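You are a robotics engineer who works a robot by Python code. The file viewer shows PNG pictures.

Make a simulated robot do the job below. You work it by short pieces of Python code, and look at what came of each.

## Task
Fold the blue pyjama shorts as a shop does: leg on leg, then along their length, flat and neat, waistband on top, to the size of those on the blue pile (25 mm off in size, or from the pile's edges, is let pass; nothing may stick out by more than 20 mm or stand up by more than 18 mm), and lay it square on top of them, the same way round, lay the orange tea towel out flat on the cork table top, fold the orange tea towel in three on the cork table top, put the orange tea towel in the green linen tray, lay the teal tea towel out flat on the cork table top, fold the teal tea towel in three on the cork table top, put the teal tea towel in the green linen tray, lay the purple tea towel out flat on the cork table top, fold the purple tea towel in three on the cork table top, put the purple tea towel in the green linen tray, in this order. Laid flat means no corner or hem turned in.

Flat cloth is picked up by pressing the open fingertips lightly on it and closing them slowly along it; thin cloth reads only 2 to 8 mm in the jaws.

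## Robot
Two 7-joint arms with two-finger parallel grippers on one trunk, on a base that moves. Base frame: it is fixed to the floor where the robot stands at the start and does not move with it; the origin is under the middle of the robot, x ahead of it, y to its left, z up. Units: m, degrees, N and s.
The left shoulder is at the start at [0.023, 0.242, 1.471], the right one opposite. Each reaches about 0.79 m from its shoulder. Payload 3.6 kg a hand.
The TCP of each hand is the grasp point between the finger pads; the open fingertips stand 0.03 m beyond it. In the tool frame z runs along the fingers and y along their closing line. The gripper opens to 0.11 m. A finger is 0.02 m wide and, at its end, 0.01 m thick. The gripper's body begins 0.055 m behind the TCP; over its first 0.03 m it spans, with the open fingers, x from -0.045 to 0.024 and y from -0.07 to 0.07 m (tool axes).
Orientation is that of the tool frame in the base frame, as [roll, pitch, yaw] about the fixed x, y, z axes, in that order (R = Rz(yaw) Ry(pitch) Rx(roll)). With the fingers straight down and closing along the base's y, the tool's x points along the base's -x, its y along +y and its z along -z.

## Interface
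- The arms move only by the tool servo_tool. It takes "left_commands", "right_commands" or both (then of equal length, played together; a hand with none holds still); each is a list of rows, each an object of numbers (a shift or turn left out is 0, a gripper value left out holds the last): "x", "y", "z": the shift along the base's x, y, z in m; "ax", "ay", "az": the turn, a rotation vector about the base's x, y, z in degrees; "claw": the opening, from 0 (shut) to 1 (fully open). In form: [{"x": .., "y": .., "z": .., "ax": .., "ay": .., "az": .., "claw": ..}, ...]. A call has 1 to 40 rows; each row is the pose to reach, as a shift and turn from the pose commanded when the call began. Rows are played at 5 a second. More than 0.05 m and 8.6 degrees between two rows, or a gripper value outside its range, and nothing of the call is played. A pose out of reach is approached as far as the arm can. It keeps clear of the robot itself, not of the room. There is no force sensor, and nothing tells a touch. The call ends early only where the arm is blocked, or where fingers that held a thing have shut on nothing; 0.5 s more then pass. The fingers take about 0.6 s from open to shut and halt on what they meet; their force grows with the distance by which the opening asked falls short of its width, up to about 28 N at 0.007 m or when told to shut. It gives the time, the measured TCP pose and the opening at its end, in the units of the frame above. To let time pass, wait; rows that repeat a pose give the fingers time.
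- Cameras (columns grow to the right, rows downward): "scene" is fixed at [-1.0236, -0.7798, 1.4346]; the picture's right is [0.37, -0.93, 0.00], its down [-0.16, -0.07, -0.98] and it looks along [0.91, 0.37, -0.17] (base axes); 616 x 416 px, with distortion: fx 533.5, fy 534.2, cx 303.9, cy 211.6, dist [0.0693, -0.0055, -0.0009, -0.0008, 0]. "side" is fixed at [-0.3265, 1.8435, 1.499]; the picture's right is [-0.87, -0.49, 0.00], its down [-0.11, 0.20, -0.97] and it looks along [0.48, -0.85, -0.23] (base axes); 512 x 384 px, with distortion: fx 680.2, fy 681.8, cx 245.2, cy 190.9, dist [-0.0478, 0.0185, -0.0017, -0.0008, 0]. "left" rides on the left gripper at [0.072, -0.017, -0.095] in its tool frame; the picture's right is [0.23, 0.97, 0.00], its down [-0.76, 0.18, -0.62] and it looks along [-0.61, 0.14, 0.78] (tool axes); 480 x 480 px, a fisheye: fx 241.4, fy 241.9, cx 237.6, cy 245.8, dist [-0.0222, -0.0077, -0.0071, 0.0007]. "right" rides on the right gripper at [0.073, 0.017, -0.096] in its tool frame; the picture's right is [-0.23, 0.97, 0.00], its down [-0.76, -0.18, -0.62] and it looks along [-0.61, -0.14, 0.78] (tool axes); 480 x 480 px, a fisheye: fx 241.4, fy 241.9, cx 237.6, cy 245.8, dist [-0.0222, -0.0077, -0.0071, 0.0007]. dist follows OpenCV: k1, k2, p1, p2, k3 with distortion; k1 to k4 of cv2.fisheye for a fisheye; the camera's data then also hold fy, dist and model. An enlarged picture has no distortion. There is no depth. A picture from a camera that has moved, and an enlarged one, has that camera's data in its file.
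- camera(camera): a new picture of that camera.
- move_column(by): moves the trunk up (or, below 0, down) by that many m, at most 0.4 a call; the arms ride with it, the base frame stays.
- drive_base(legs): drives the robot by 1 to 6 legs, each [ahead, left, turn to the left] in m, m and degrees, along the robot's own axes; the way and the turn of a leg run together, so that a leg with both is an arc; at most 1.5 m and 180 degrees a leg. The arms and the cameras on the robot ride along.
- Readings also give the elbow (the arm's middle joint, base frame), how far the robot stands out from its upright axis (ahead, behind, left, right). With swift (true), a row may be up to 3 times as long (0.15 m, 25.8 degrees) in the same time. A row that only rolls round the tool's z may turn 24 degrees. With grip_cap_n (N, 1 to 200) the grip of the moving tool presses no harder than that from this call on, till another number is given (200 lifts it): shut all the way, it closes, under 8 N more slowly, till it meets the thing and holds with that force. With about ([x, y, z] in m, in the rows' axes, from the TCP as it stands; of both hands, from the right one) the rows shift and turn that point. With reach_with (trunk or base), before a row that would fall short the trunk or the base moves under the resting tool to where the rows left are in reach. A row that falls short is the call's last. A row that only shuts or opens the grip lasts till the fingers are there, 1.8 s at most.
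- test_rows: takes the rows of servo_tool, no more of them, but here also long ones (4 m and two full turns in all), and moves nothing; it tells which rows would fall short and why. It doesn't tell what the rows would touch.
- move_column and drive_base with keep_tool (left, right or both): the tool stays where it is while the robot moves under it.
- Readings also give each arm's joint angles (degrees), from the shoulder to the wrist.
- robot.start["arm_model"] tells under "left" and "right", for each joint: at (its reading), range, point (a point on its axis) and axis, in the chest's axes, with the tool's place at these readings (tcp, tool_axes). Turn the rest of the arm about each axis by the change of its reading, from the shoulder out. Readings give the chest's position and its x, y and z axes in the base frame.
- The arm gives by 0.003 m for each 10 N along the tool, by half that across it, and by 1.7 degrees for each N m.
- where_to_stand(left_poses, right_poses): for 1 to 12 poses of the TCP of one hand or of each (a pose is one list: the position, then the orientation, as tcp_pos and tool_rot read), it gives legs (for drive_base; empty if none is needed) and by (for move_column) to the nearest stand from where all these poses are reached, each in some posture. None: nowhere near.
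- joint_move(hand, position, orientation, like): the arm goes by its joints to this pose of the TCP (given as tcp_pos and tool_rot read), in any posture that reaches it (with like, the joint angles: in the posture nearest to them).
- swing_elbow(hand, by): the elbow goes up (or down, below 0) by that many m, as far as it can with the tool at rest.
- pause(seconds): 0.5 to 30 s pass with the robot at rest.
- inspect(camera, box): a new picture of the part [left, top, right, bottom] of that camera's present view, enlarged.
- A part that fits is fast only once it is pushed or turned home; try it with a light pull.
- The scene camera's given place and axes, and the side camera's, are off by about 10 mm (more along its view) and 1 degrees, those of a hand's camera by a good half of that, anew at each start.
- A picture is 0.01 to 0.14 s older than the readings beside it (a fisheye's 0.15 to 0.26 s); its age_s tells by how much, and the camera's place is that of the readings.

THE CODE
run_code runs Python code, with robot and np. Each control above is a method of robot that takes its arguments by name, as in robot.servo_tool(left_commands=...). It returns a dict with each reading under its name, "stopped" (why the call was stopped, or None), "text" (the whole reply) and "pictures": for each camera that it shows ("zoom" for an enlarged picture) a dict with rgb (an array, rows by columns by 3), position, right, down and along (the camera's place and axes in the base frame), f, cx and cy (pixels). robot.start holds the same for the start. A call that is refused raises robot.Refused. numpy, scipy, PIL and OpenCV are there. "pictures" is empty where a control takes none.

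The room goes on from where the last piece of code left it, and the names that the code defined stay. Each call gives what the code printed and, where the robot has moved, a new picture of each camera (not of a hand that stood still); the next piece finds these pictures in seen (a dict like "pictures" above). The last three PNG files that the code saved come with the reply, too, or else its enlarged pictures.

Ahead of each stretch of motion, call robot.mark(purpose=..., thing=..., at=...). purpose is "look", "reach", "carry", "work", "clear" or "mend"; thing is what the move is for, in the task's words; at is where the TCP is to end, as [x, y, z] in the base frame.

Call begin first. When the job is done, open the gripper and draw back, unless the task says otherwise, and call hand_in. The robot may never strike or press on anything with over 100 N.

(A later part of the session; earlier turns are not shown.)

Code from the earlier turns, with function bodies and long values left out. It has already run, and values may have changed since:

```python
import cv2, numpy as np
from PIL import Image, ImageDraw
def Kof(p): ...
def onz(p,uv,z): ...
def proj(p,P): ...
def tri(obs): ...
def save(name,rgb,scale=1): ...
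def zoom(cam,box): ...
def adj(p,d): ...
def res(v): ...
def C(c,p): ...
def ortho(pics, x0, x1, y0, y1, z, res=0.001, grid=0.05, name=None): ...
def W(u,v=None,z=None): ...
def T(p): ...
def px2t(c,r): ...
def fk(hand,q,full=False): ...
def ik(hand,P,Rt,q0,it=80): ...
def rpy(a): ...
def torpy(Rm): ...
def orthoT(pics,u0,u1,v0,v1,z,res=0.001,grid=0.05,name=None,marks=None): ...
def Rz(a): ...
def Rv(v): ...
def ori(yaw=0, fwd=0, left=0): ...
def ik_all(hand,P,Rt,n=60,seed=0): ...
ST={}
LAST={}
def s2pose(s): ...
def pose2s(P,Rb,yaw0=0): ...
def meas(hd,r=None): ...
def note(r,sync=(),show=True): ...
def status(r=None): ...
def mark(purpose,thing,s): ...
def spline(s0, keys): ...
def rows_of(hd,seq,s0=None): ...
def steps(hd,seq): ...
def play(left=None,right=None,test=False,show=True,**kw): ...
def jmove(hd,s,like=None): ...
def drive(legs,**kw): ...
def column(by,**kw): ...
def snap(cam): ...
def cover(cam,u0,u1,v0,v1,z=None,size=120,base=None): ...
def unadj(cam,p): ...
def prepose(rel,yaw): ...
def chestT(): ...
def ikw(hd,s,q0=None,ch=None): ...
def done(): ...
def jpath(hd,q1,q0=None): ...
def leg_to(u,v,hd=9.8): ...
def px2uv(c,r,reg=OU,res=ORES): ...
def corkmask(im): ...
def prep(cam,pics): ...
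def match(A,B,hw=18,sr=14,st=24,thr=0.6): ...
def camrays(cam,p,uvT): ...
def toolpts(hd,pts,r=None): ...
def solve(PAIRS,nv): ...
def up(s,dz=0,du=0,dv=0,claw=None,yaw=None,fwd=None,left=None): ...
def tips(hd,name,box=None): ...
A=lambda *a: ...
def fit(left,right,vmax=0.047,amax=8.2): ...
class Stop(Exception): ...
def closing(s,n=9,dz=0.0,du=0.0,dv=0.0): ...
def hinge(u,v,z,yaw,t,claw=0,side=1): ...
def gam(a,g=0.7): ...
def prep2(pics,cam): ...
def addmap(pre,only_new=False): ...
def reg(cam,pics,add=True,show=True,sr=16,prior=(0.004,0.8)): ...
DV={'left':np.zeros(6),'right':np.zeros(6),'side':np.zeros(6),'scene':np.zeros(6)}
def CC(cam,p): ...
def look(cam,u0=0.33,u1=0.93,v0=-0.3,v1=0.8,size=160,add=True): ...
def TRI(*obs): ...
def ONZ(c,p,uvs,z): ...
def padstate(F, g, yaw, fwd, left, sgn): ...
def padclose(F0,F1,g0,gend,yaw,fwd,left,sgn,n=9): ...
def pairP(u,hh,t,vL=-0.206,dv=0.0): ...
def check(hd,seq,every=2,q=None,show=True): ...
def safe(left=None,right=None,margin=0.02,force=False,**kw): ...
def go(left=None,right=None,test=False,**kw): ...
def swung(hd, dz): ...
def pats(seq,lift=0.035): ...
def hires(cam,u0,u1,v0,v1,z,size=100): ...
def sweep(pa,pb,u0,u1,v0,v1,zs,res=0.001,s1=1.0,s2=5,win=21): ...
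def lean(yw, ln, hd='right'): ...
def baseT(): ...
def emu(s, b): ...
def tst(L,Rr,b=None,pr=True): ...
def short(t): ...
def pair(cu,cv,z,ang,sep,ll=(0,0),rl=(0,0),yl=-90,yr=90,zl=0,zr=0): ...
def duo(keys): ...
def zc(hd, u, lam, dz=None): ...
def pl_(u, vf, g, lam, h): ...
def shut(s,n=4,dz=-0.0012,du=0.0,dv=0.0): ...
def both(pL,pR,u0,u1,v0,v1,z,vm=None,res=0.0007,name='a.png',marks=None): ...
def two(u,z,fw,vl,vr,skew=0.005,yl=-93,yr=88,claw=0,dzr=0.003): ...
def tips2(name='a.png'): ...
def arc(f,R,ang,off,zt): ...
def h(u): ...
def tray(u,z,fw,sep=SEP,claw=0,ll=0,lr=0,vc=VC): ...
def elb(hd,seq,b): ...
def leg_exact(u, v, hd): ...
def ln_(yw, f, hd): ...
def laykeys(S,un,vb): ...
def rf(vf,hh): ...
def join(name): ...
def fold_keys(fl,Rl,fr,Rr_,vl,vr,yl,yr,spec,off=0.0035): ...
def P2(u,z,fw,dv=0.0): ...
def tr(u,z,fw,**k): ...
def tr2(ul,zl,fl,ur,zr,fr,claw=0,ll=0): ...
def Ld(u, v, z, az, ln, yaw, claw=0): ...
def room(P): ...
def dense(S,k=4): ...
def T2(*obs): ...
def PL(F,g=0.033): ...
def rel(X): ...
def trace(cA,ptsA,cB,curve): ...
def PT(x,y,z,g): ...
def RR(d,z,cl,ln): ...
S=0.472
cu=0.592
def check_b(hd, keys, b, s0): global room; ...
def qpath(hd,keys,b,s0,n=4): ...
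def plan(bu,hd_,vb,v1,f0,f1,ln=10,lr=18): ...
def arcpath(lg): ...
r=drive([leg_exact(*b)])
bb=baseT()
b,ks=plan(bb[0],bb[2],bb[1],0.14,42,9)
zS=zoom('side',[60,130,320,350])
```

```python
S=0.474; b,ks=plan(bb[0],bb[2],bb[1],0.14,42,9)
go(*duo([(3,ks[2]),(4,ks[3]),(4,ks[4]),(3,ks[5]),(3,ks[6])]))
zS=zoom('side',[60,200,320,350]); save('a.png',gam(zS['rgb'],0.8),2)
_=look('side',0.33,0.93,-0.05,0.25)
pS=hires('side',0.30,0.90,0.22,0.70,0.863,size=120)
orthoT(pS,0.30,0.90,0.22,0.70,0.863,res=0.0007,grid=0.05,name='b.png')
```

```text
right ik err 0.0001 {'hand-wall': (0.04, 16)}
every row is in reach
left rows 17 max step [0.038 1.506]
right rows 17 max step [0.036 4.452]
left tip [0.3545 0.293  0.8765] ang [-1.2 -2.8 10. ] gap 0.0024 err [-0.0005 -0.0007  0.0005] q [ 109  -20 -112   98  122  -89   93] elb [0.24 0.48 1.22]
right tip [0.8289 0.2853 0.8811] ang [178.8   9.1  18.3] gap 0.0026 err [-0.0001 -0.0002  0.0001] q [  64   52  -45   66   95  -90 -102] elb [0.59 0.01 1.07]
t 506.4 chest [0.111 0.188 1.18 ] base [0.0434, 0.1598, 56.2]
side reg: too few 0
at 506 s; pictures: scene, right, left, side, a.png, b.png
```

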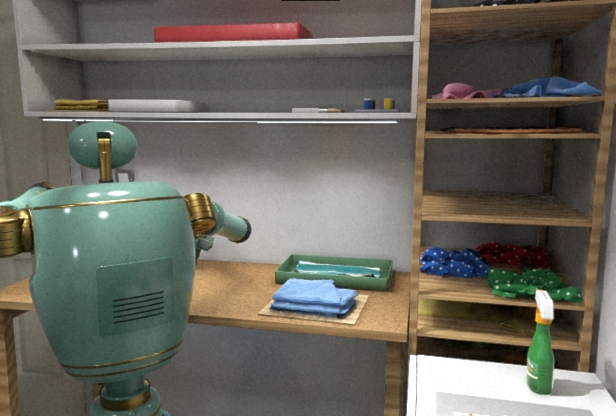

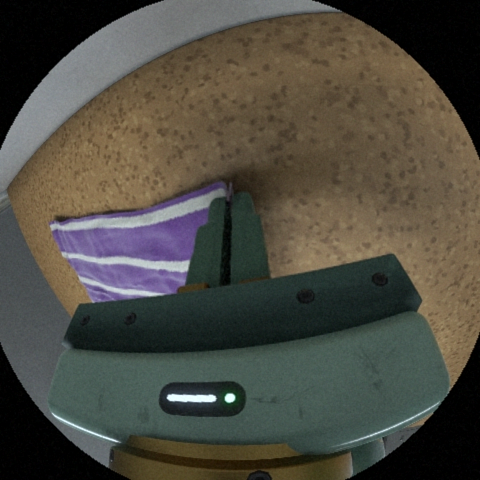

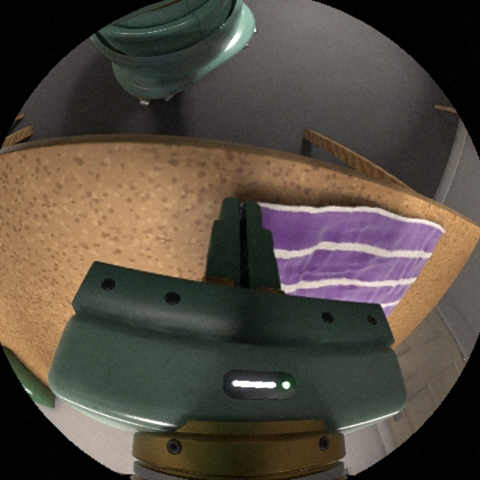

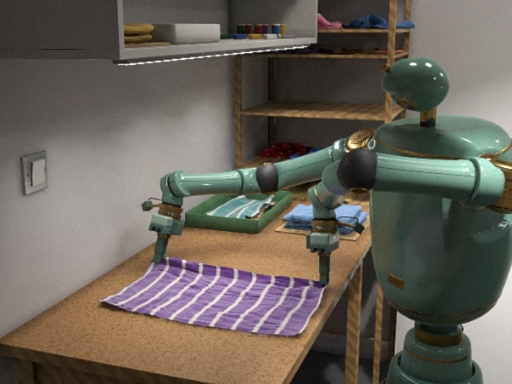

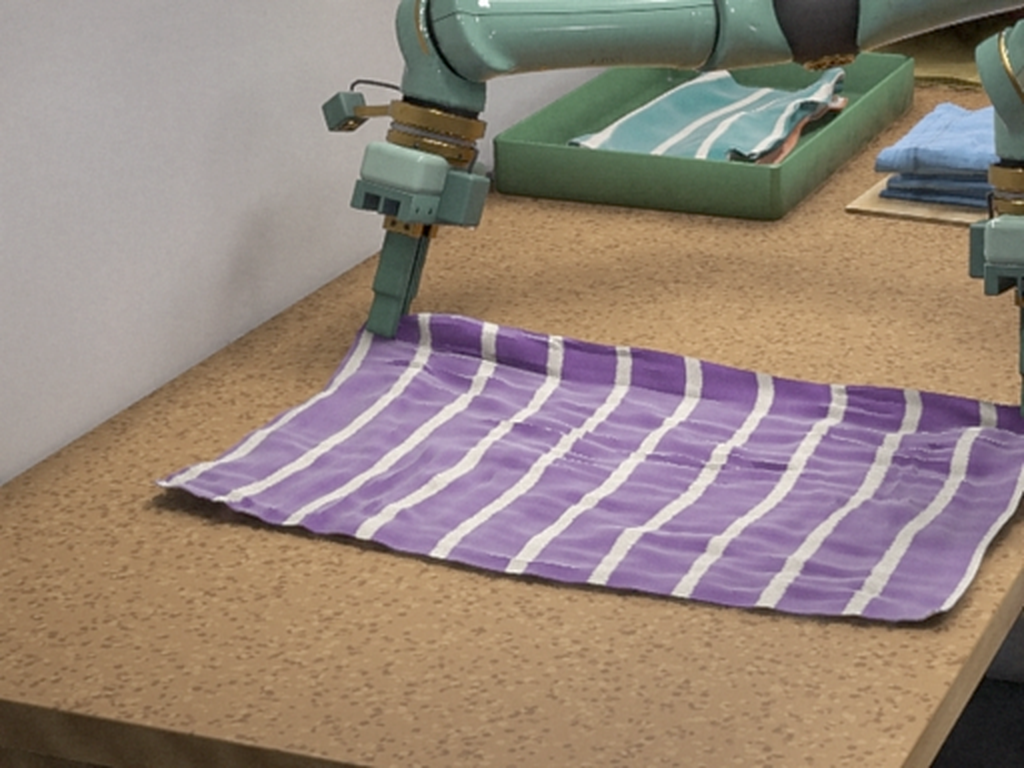

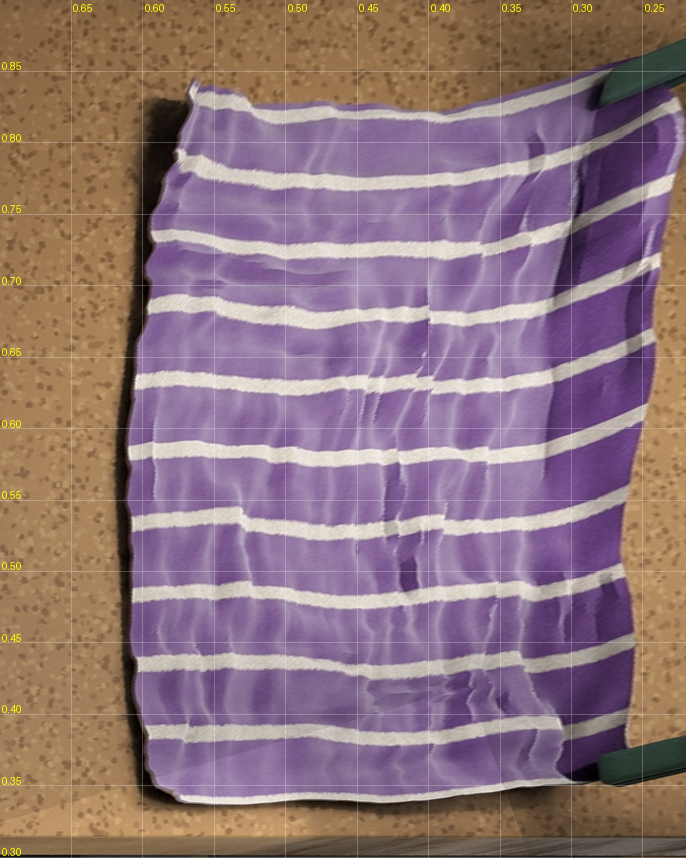

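```python
DV['side']=np.array([0.0087,-0.0088,-0.0045,-0.0006,-0.0018,0.001]); DVS=DV['side'].copy()
L0,R0=ST['left'].copy(),ST['right'].copy()
KR=[(2,(up(L0,-0.003,0,-0.006,left=7),up(R0,-0.003,0,-0.008,left=16,fwd=8))),
    (3,(up(L0,-0.005,0,-0.021,claw=0.28,left=2),up(R0,-0.005,0,-0.023,claw=0.28,left=10,fwd=7))),
    (4,(up(L0,-0.007,0.001,-0.050,claw=0.28,left=-5),up(R0,-0.007,0,-0.056,claw=0.28,left=3,fwd=7))),
    (4,(up(L0,0.06,0.004,-0.035,claw=0.31,left=-5),up(R0,0.06,-0.02,-0.05,claw=0.31,left=3,fwd=8)))]
print(go(*duo(KR),test=True)['text'][:400])
```

```text
right ik err 0.0002 {'hand-wall': (0.035, 4)}
left rows 13 max step [0.023 2.299]
right rows 13 max step [0.024 2.288]
every row is in reach
every row is in reach
at 506 s; pictures: scene, side
```

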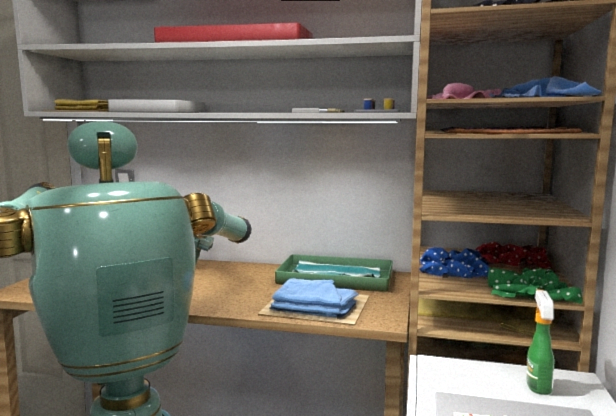

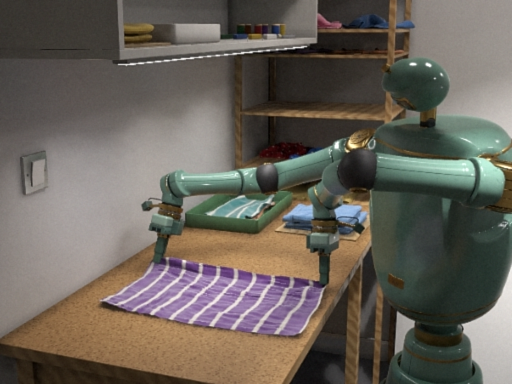

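```python
mark('clear','purple tea towel',KR[-1][1][0])
go(*duo(KR))
zS=zoom('side',[90,225,340,345]); save('a.png',gam(zS['rgb'],0.8),2)
zR=zoom('right',[60,90,330,290]); save('b.png',gam(zR['rgb'],0.7),2)
zL=zoom('left',[170,110,420,300]); save('c.png',gam(zL['rgb'],0.8),2)
```

```text
right ik err 0.0002 {'hand-wall': (0.035, 4)}
every row is in reach
left rows 13 max step [0.023 2.299]
right rows 13 max step [0.024 2.288]
left tip [0.3587 0.2582 0.9362] ang [-1.  -3.1 -4.8] gap 0.0336 err [-0.0003 -0.0005  0.0002] q [ 109  -13 -101  100  128  -86   87] elb [0.22 0.52 1.22]
right tip [0.8092 0.2349 0.9402] ang [179.1   7.7   2.9] gap 0.034 err [ 0.0002 -0.0006 -0.0008] q [  73   56  -51   73  105 -117  -83] elb [ 0.6  -0.    1.11]
t 509.6 chest [0.111 0.188 1.18 ] base [0.0435, 0.1598, 56.2]
at 510 s; pictures: scene, right, left, side, a.png, b.png, c.png
```

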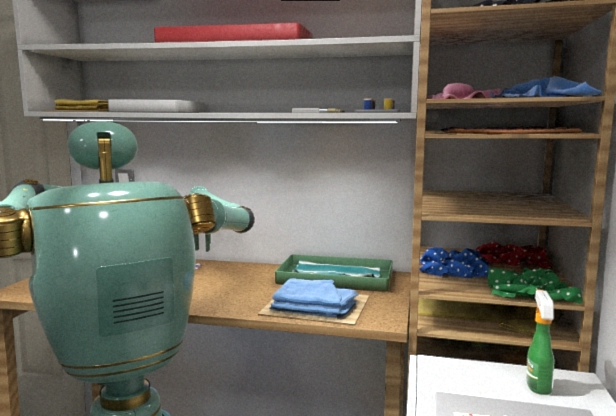

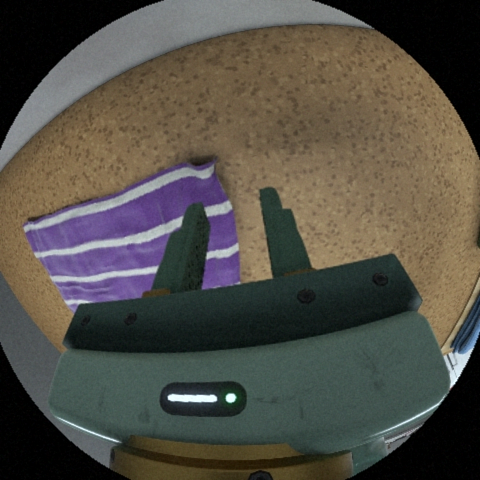

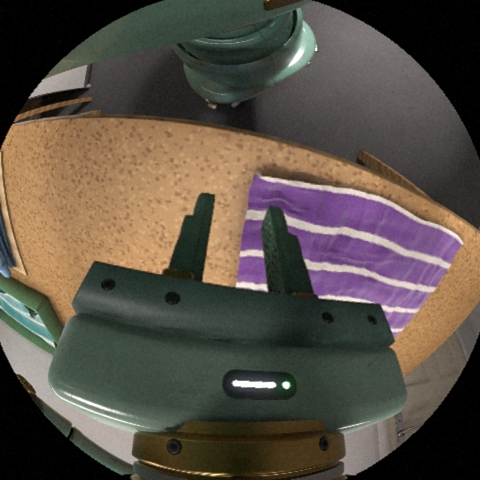

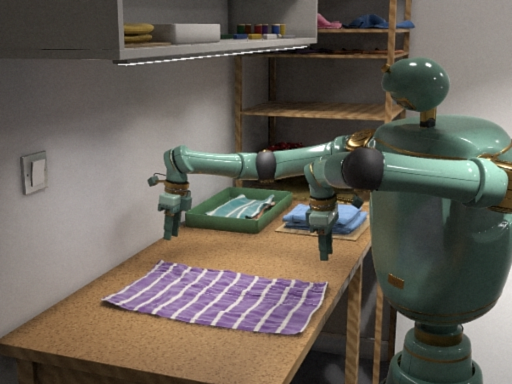

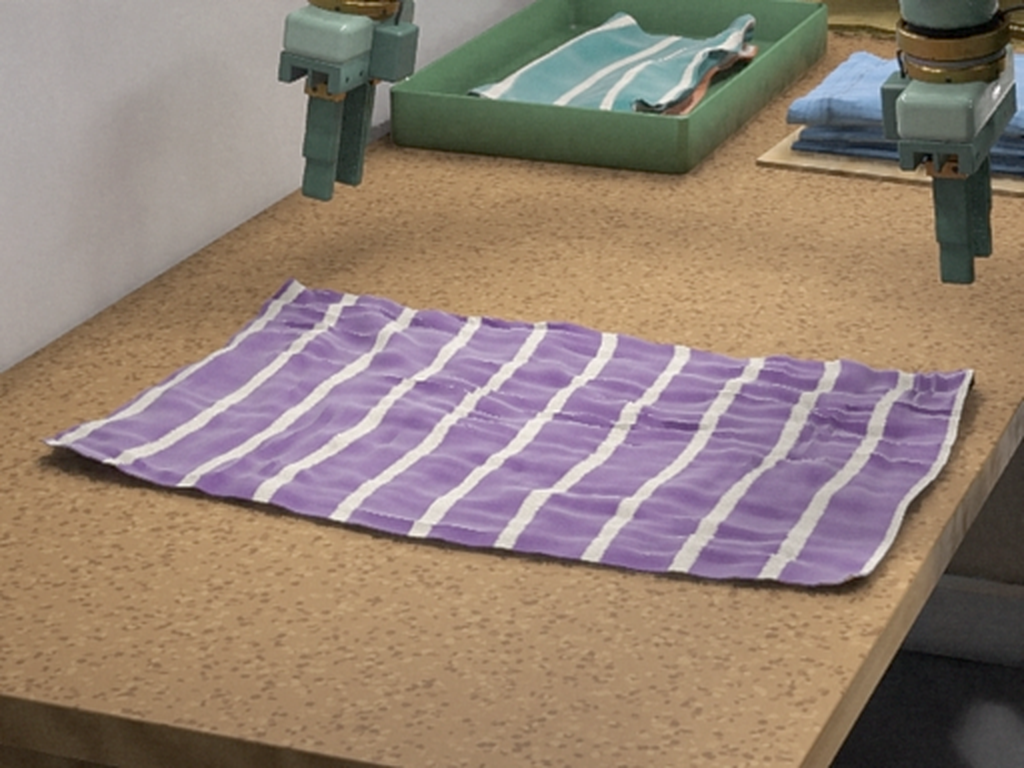

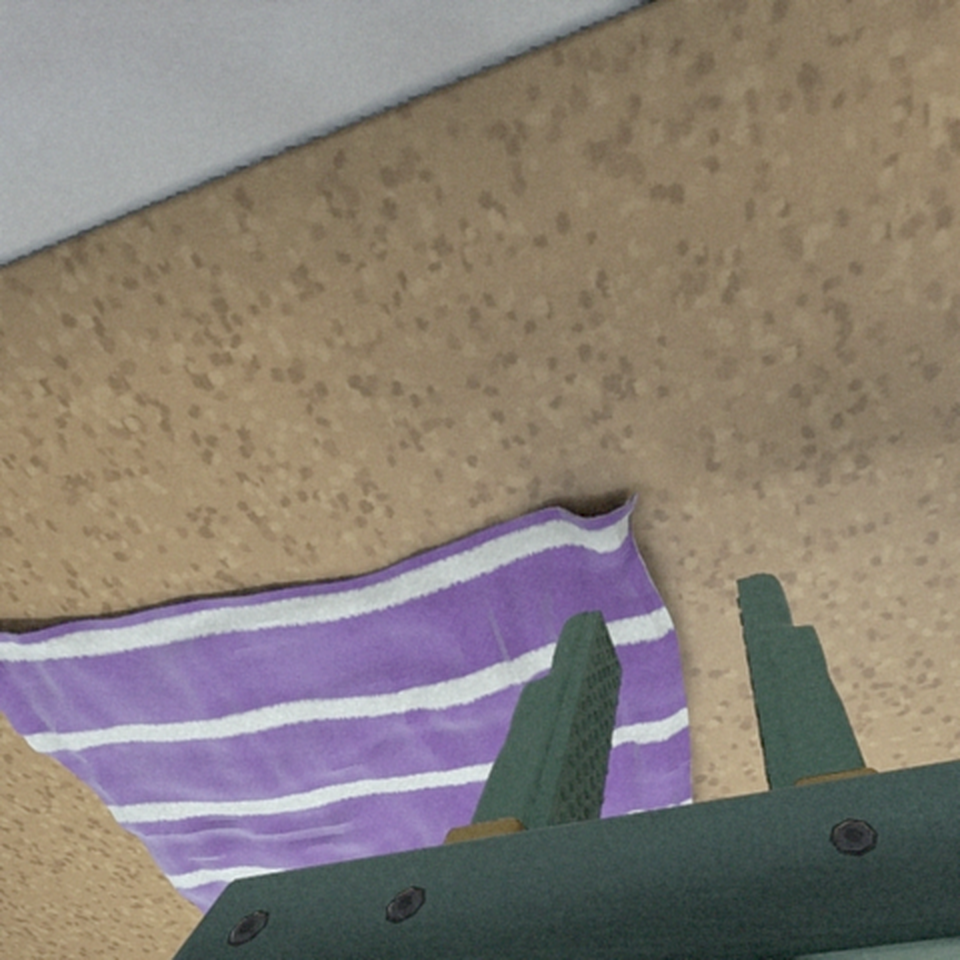

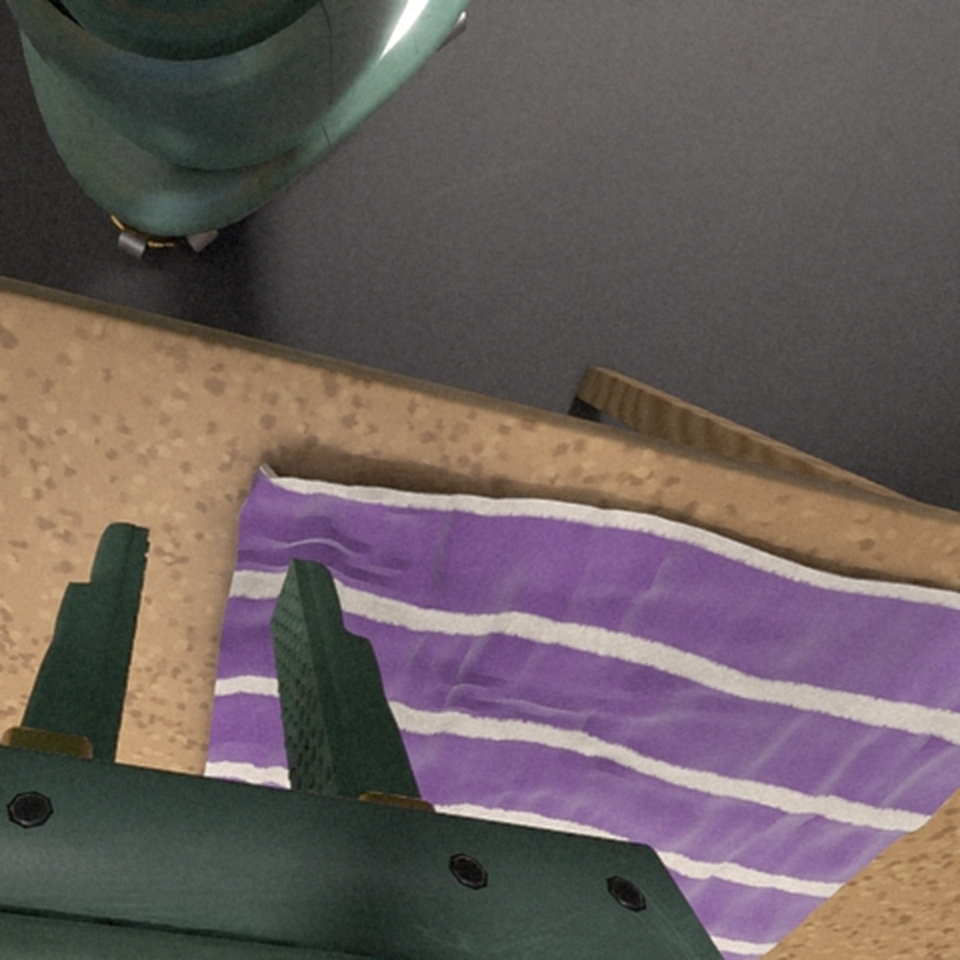

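```python
def tile(ims,name):
    ims=[np.array(Image.fromarray(np.asarray(i).astype(np.uint8)).resize((600,int(600*i.shape[0]/i.shape[1])),Image.LANCZOS)) for i in ims]
    H=max(i.shape[0] for i in ims); ims=[np.pad(i,((0,H-i.shape[0]),(0,0),(0,0))) for i in ims]
    rows=[np.hstack(ims[k:k+2]) for k in range(0,len(ims),2)]; Image.fromarray(np.vstack(rows)).save(name)
tile([gam(zoom('side',b_)['rgb'],0.8) for b_ in([135,245,195,290],[290,265,345,306],[95,280,150,321],[265,305,325,350])],'a.png')
tile([gam(zoom('right',[165,130,245,210])['rgb'],0.7),gam(zoom('left',[225,145,305,225])['rgb'],0.8),gam(zoom('scene',[180,250,230,285])['rgb'],0.8),gam(zoom('left',[400,200,480,280])['rgb'],0.8)],'b.png')
pS=hires('side',0.30,0.90,0.22,0.70,0.863,size=120)
orthoT(pS,0.30,0.90,0.22,0.70,0.863,res=0.0007,grid=0.05,name='c.png')
```

```text
at 510 s; pictures: a.png, b.png, c.png
```

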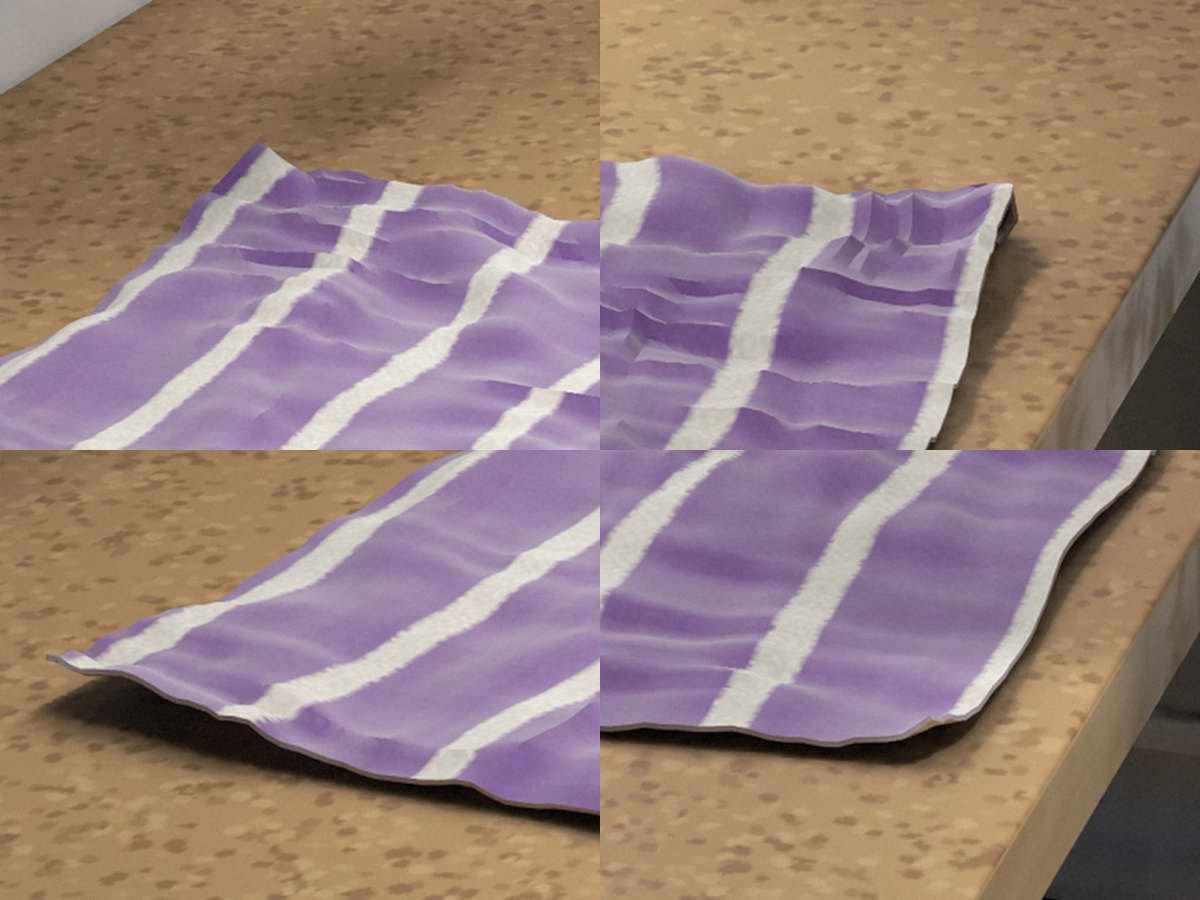

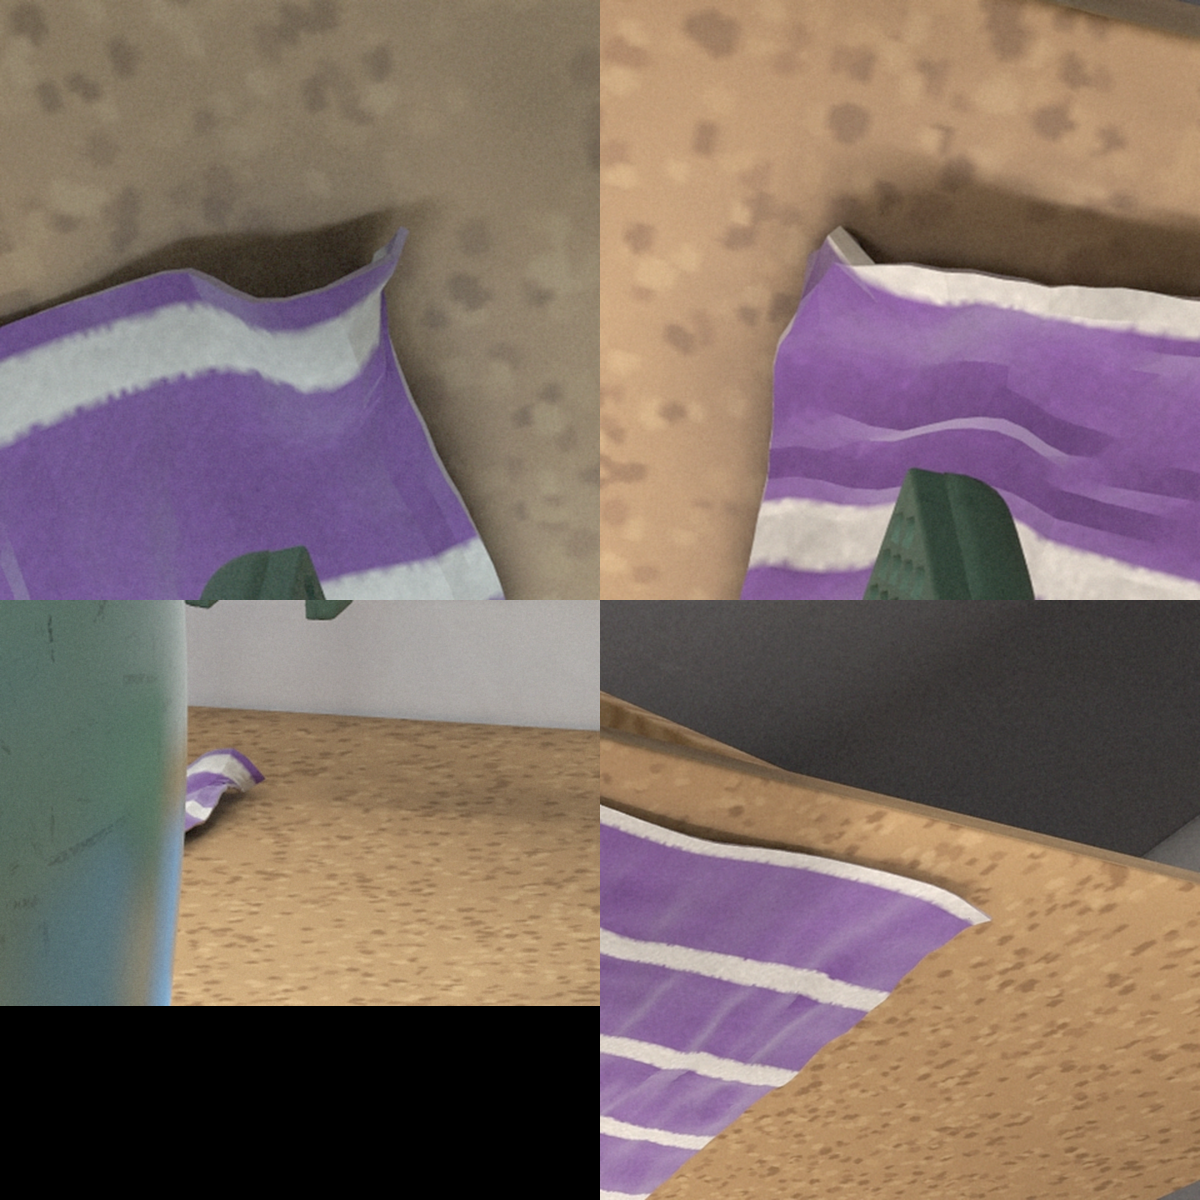

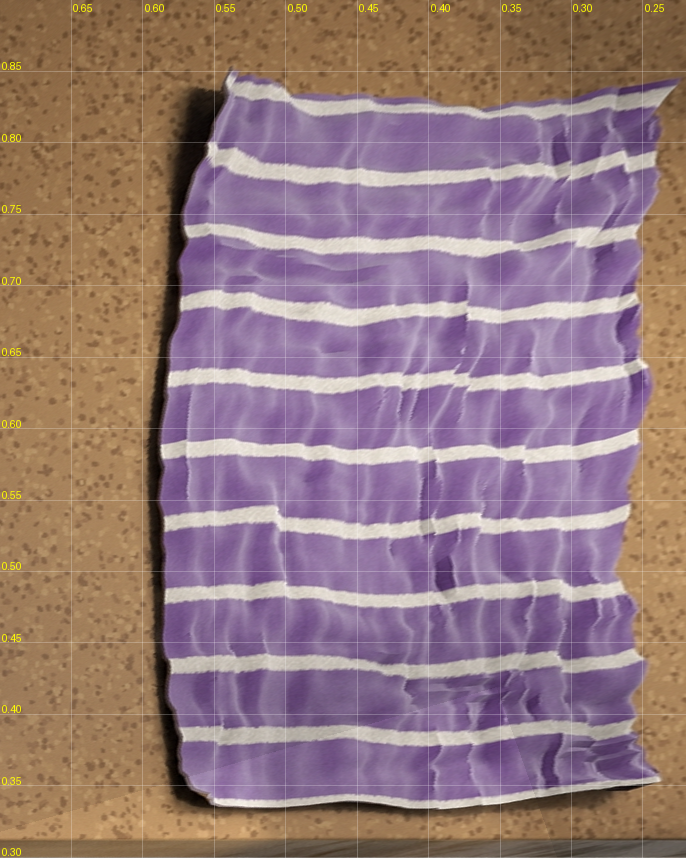

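```python
_=look('left',0.33,0.60,0.0,0.26)
zs=CC('side',zoom('side',[290,265,345,306])); zl=CC('left',zoom('left',[225,145,305,225])); print(zs['rgb'].shape,zl['rgb'].shape)
ks_=zs['rgb'].shape[1]*2/600; kl_=zl['rgb'].shape[1]*2/600
for nm,a,b_ in(('crest',(412,185),(240,265)),('kink',(417,220),(238,228)),('tip',(405,237),(272,262))):
    print(nm,T2((zs,(a[0]*ks_,a[1]*ks_)),(zl,(b_[0]*kl_,b_[1]*kl_))))
pL=hires('left',0.32,0.44,0.22,0.36,0.865); orthoT(pL,0.32,0.44,0.22,0.36,0.865,res=0.0002,grid=0.01,name='a.png')
```

```text
left reg n 132 med 0.13 mm; rot [-0.23  0.12  0.1 ] true-told tip mm [-5.2 -2.   3. ]
(384, 512, 3) (480, 480, 3)
crest (array([0.3476, 0.2658, 0.8736]), array([0.0004, 0.0004]))
kink (array([0.3461, 0.265 , 0.8646]), array([0.0002, 0.0002]))
tip (array([0.3487, 0.2706, 0.8626]), array([0.0014, 0.0014]))
at 510 s; pictures: a.png
```

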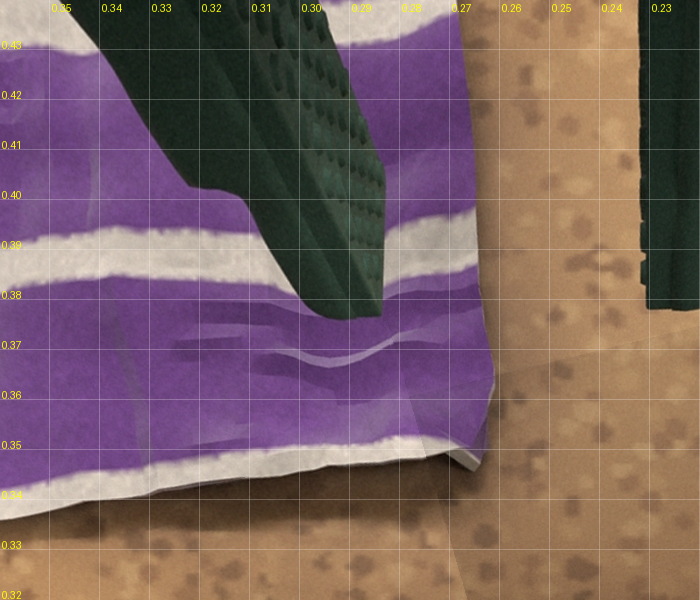

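```python
s1=A(0.363,0.265,0.8618,0,0,-5,0.31)
mark('work','purple tea towel',up(s1,0,0,0.018))
go([(3,up(s1,0.022)),(2,s1),(4,up(s1,0,0,0.019))],None)
tile([gam(zoom('side',[290,255,350,300])['rgb'],0.8),gam(zoom('left',[190,150,300,260])['rgb'],0.8)],'a.png')
```

```text
every row is in reach
left rows 9 max step [0.02  1.317]
left tip [0.3623 0.2824 0.8635] ang [-0.2 -0.2 -4.7] gap 0.0332 err [-0.0007 -0.0016  0.0017] q [ 100  -10 -108  100  113  -80   86] elb [0.22 0.53 1.17]
right tip [0.8089 0.2348 0.9403] ang [179.1   7.7   2.9] gap 0.034 err [-0.0001 -0.0007 -0.0007] q [  73   56  -51   73  105 -117  -83] elb [ 0.6  -0.    1.11]
t 511.7 chest [0.11  0.188 1.179] base [0.0435, 0.1598, 56.2]
at 512 s; pictures: scene, left, side, a.png
```

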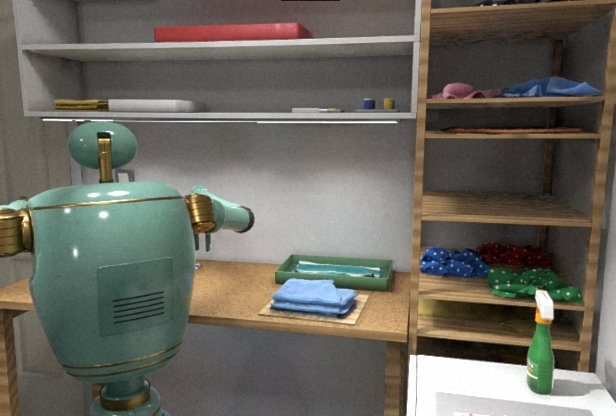

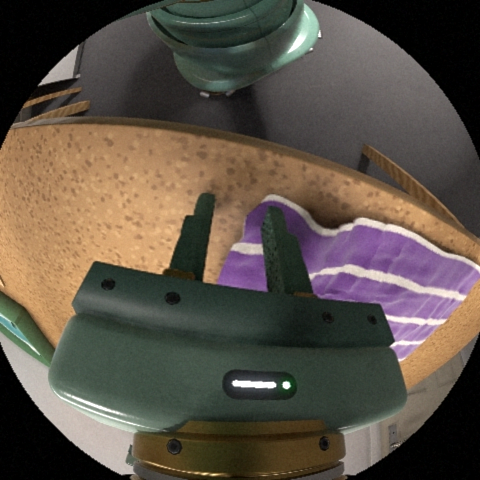

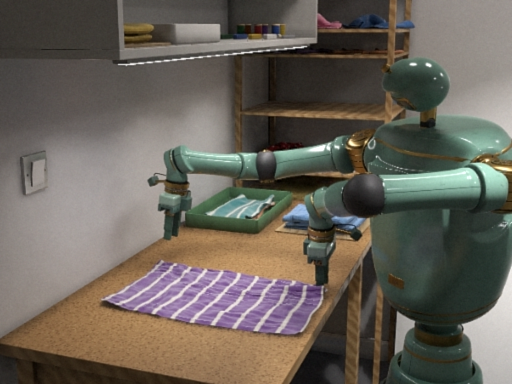

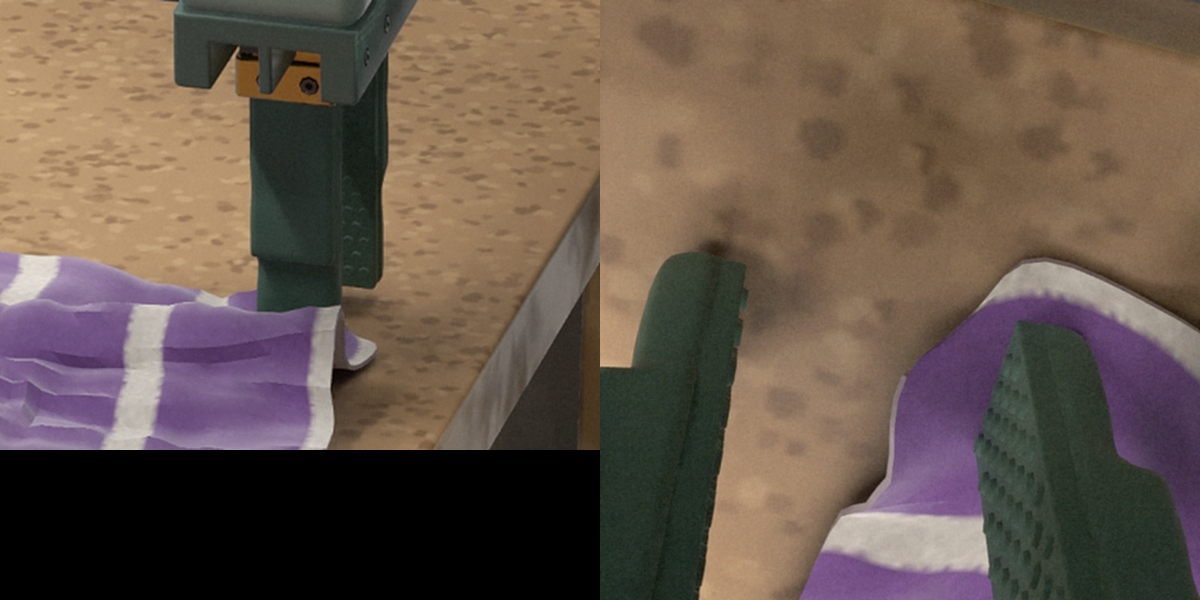

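```python
mark('mend','purple tea towel',up(ST['left'],0.035))
go([(3,up(ST['left'],0.04,0,0.004))],None)
zs=zoom('side',[290,262,350,307]); zl=zoom('left',[200,140,330,270]); save('a.png',gam(zs['rgb'],0.8),2); save('b.png',gam(zl['rgb'],0.8),2)
pL=hires('left',0.32,0.44,0.24,0.40,0.865); orthoT(pL,0.32,0.44,0.24,0.40,0.865,res=0.0002,grid=0.01,name='c.png')
```

```text
every row is in reach
left rows 3 max step [0.017 0.   ]
left tip [0.3625 0.2875 0.9019] ang [-0.1 -0.2 -4.7] gap 0.0336 err [-0.0005 -0.0005  0.0001] q [ 105   -8 -105  102  119  -82   86] elb [0.21 0.54 1.2 ]
right tip [0.8091 0.2351 0.9403] ang [179.1   7.7   2.9] gap 0.034 err [ 0.0002 -0.0004 -0.0007] q [  73   56  -51   73  105 -117  -83] elb [ 0.6  -0.    1.11]
t 512.9 chest [0.111 0.188 1.179] base [0.0434, 0.1598, 56.2]
at 513 s; pictures: scene, left, side, a.png, b.png, c.png
```

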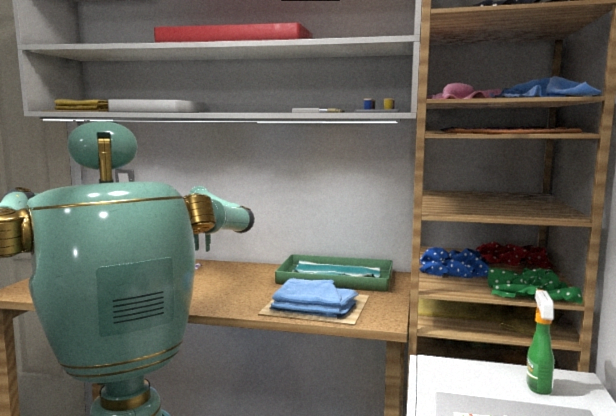

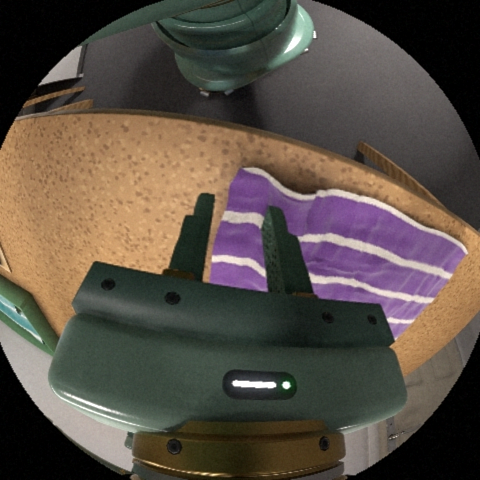

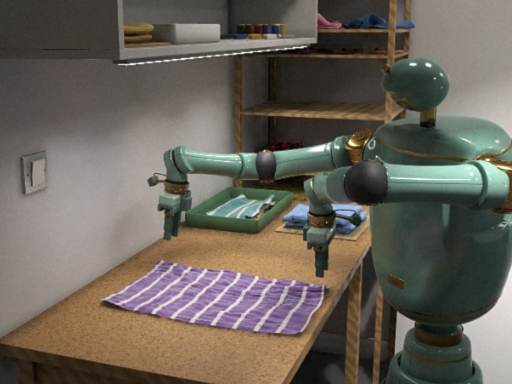

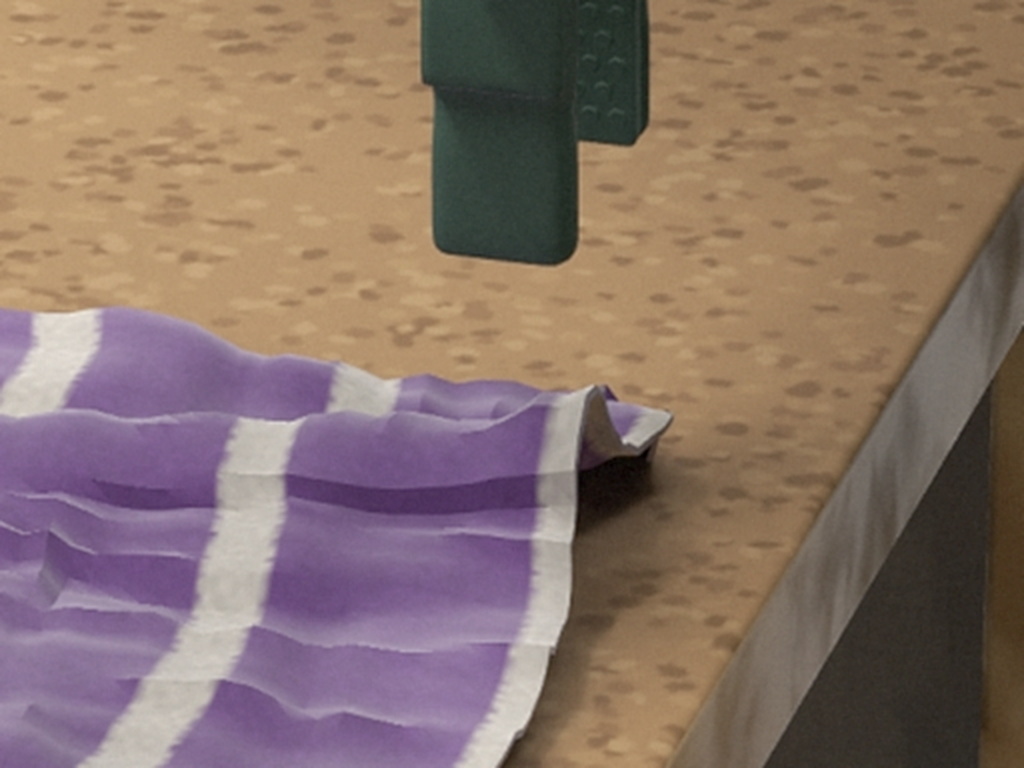

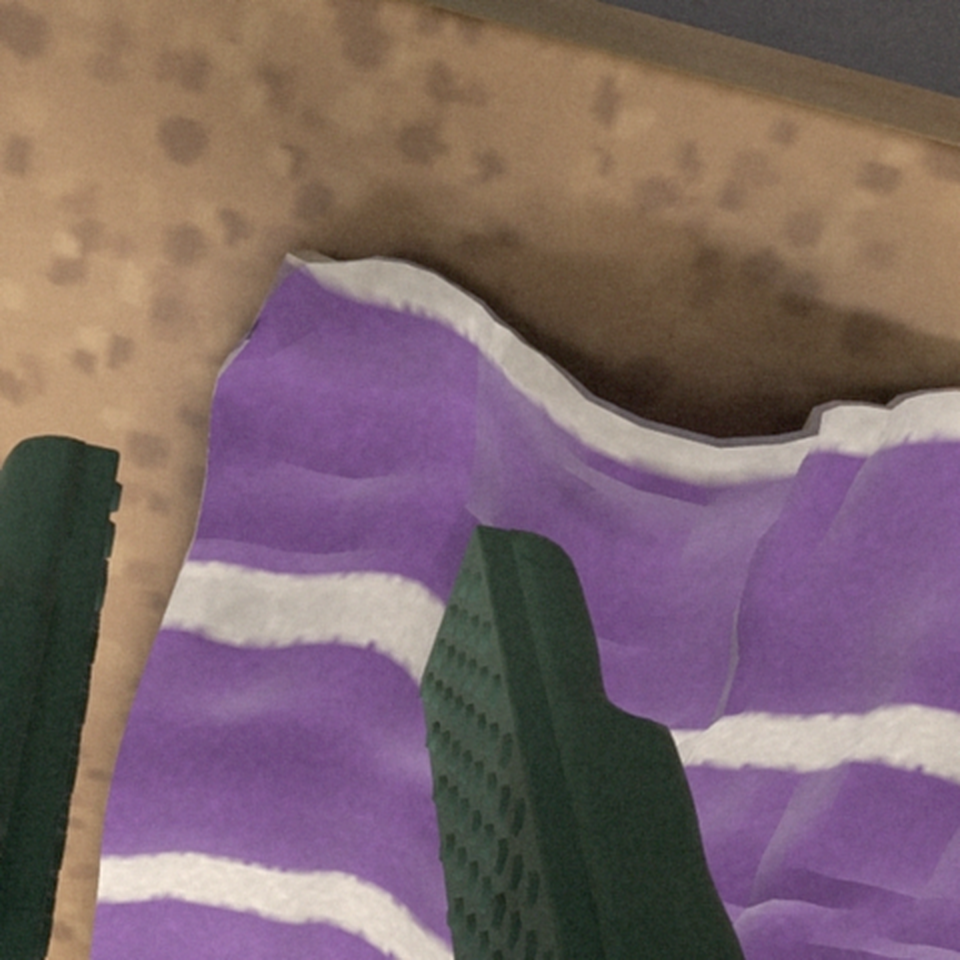

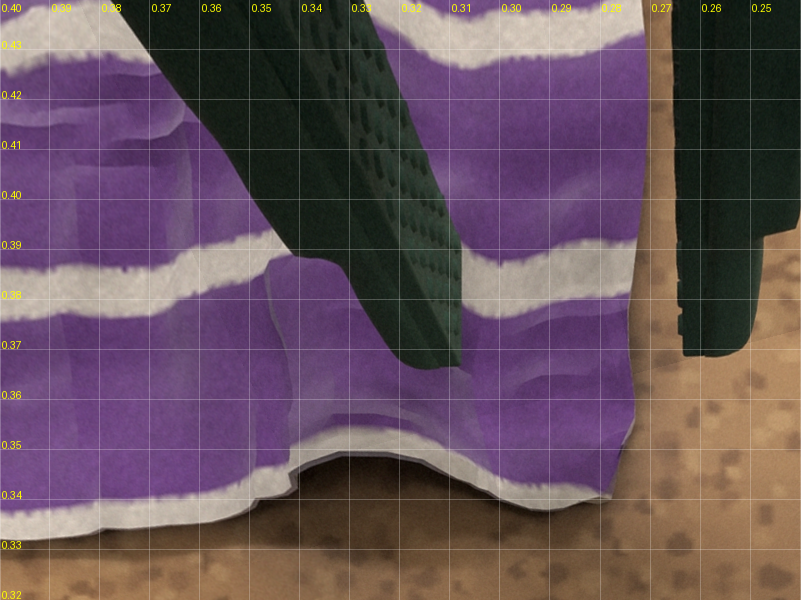

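```python
s1=A(0.352,0.2775,0.8605,-10,0,0,0.0)
mark('mend','purple tea towel',up(s1,0,0.008,0.028))
go([(3,up(s1,0.022)),(3,s1)],None)
t1=[gam(zoom('side',[290,262,350,307])['rgb'],0.8),gam(zoom('left',[190,150,300,260])['rgb'],0.8)]
go([(6,up(s1,0,0.007,0.028))],None)
tile(t1+[gam(zoom('side',[290,262,350,307])['rgb'],0.8),gam(zoom('left',[190,150,300,260])['rgb'],0.8)],'a.png')
```

```text
every row is in reach
left rows 6 max step [0.01  4.762]
left tip [0.3509 0.277  0.8616] ang [-10.    0.    0.1] gap 0.0 err [-0.0011 -0.0005  0.0011] q [ 102  -13 -109  102  112  -83   82] elb [0.22 0.52 1.18]
right tip [0.8088 0.235  0.9406] ang [179.1   7.7   2.9] gap 0.034 err [-0.0001 -0.0005 -0.0004] q [  73   56  -51   73  105 -117  -83] elb [ 0.6  -0.    1.11]
t 514.5 chest [0.11  0.188 1.179] base [0.0434, 0.1598, 56.2]
every row is in reach
left rows 6 max step [0.006 0.   ]
left tip [0.3587 0.3044 0.8616] ang [-10.   0.   0.] gap 0.0 err [-0.0003 -0.0011  0.0011] q [ 102   -9 -109  101  112  -83   78] elb [0.21 0.54 1.18]
right tip [0.8089 0.2348 0.9405] ang [179.1   7.7   2.9] gap 0.034 err [-0.0001 -0.0007 -0.0005] q [  73   56  -51   73  105 -117  -83] elb [ 0.6  -0.    1.11]
t 515.9 chest [0.11  0.188 1.179] base [0.0434, 0.1598, 56.2]
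at 516 s; pictures: scene, left, side, a.png
```

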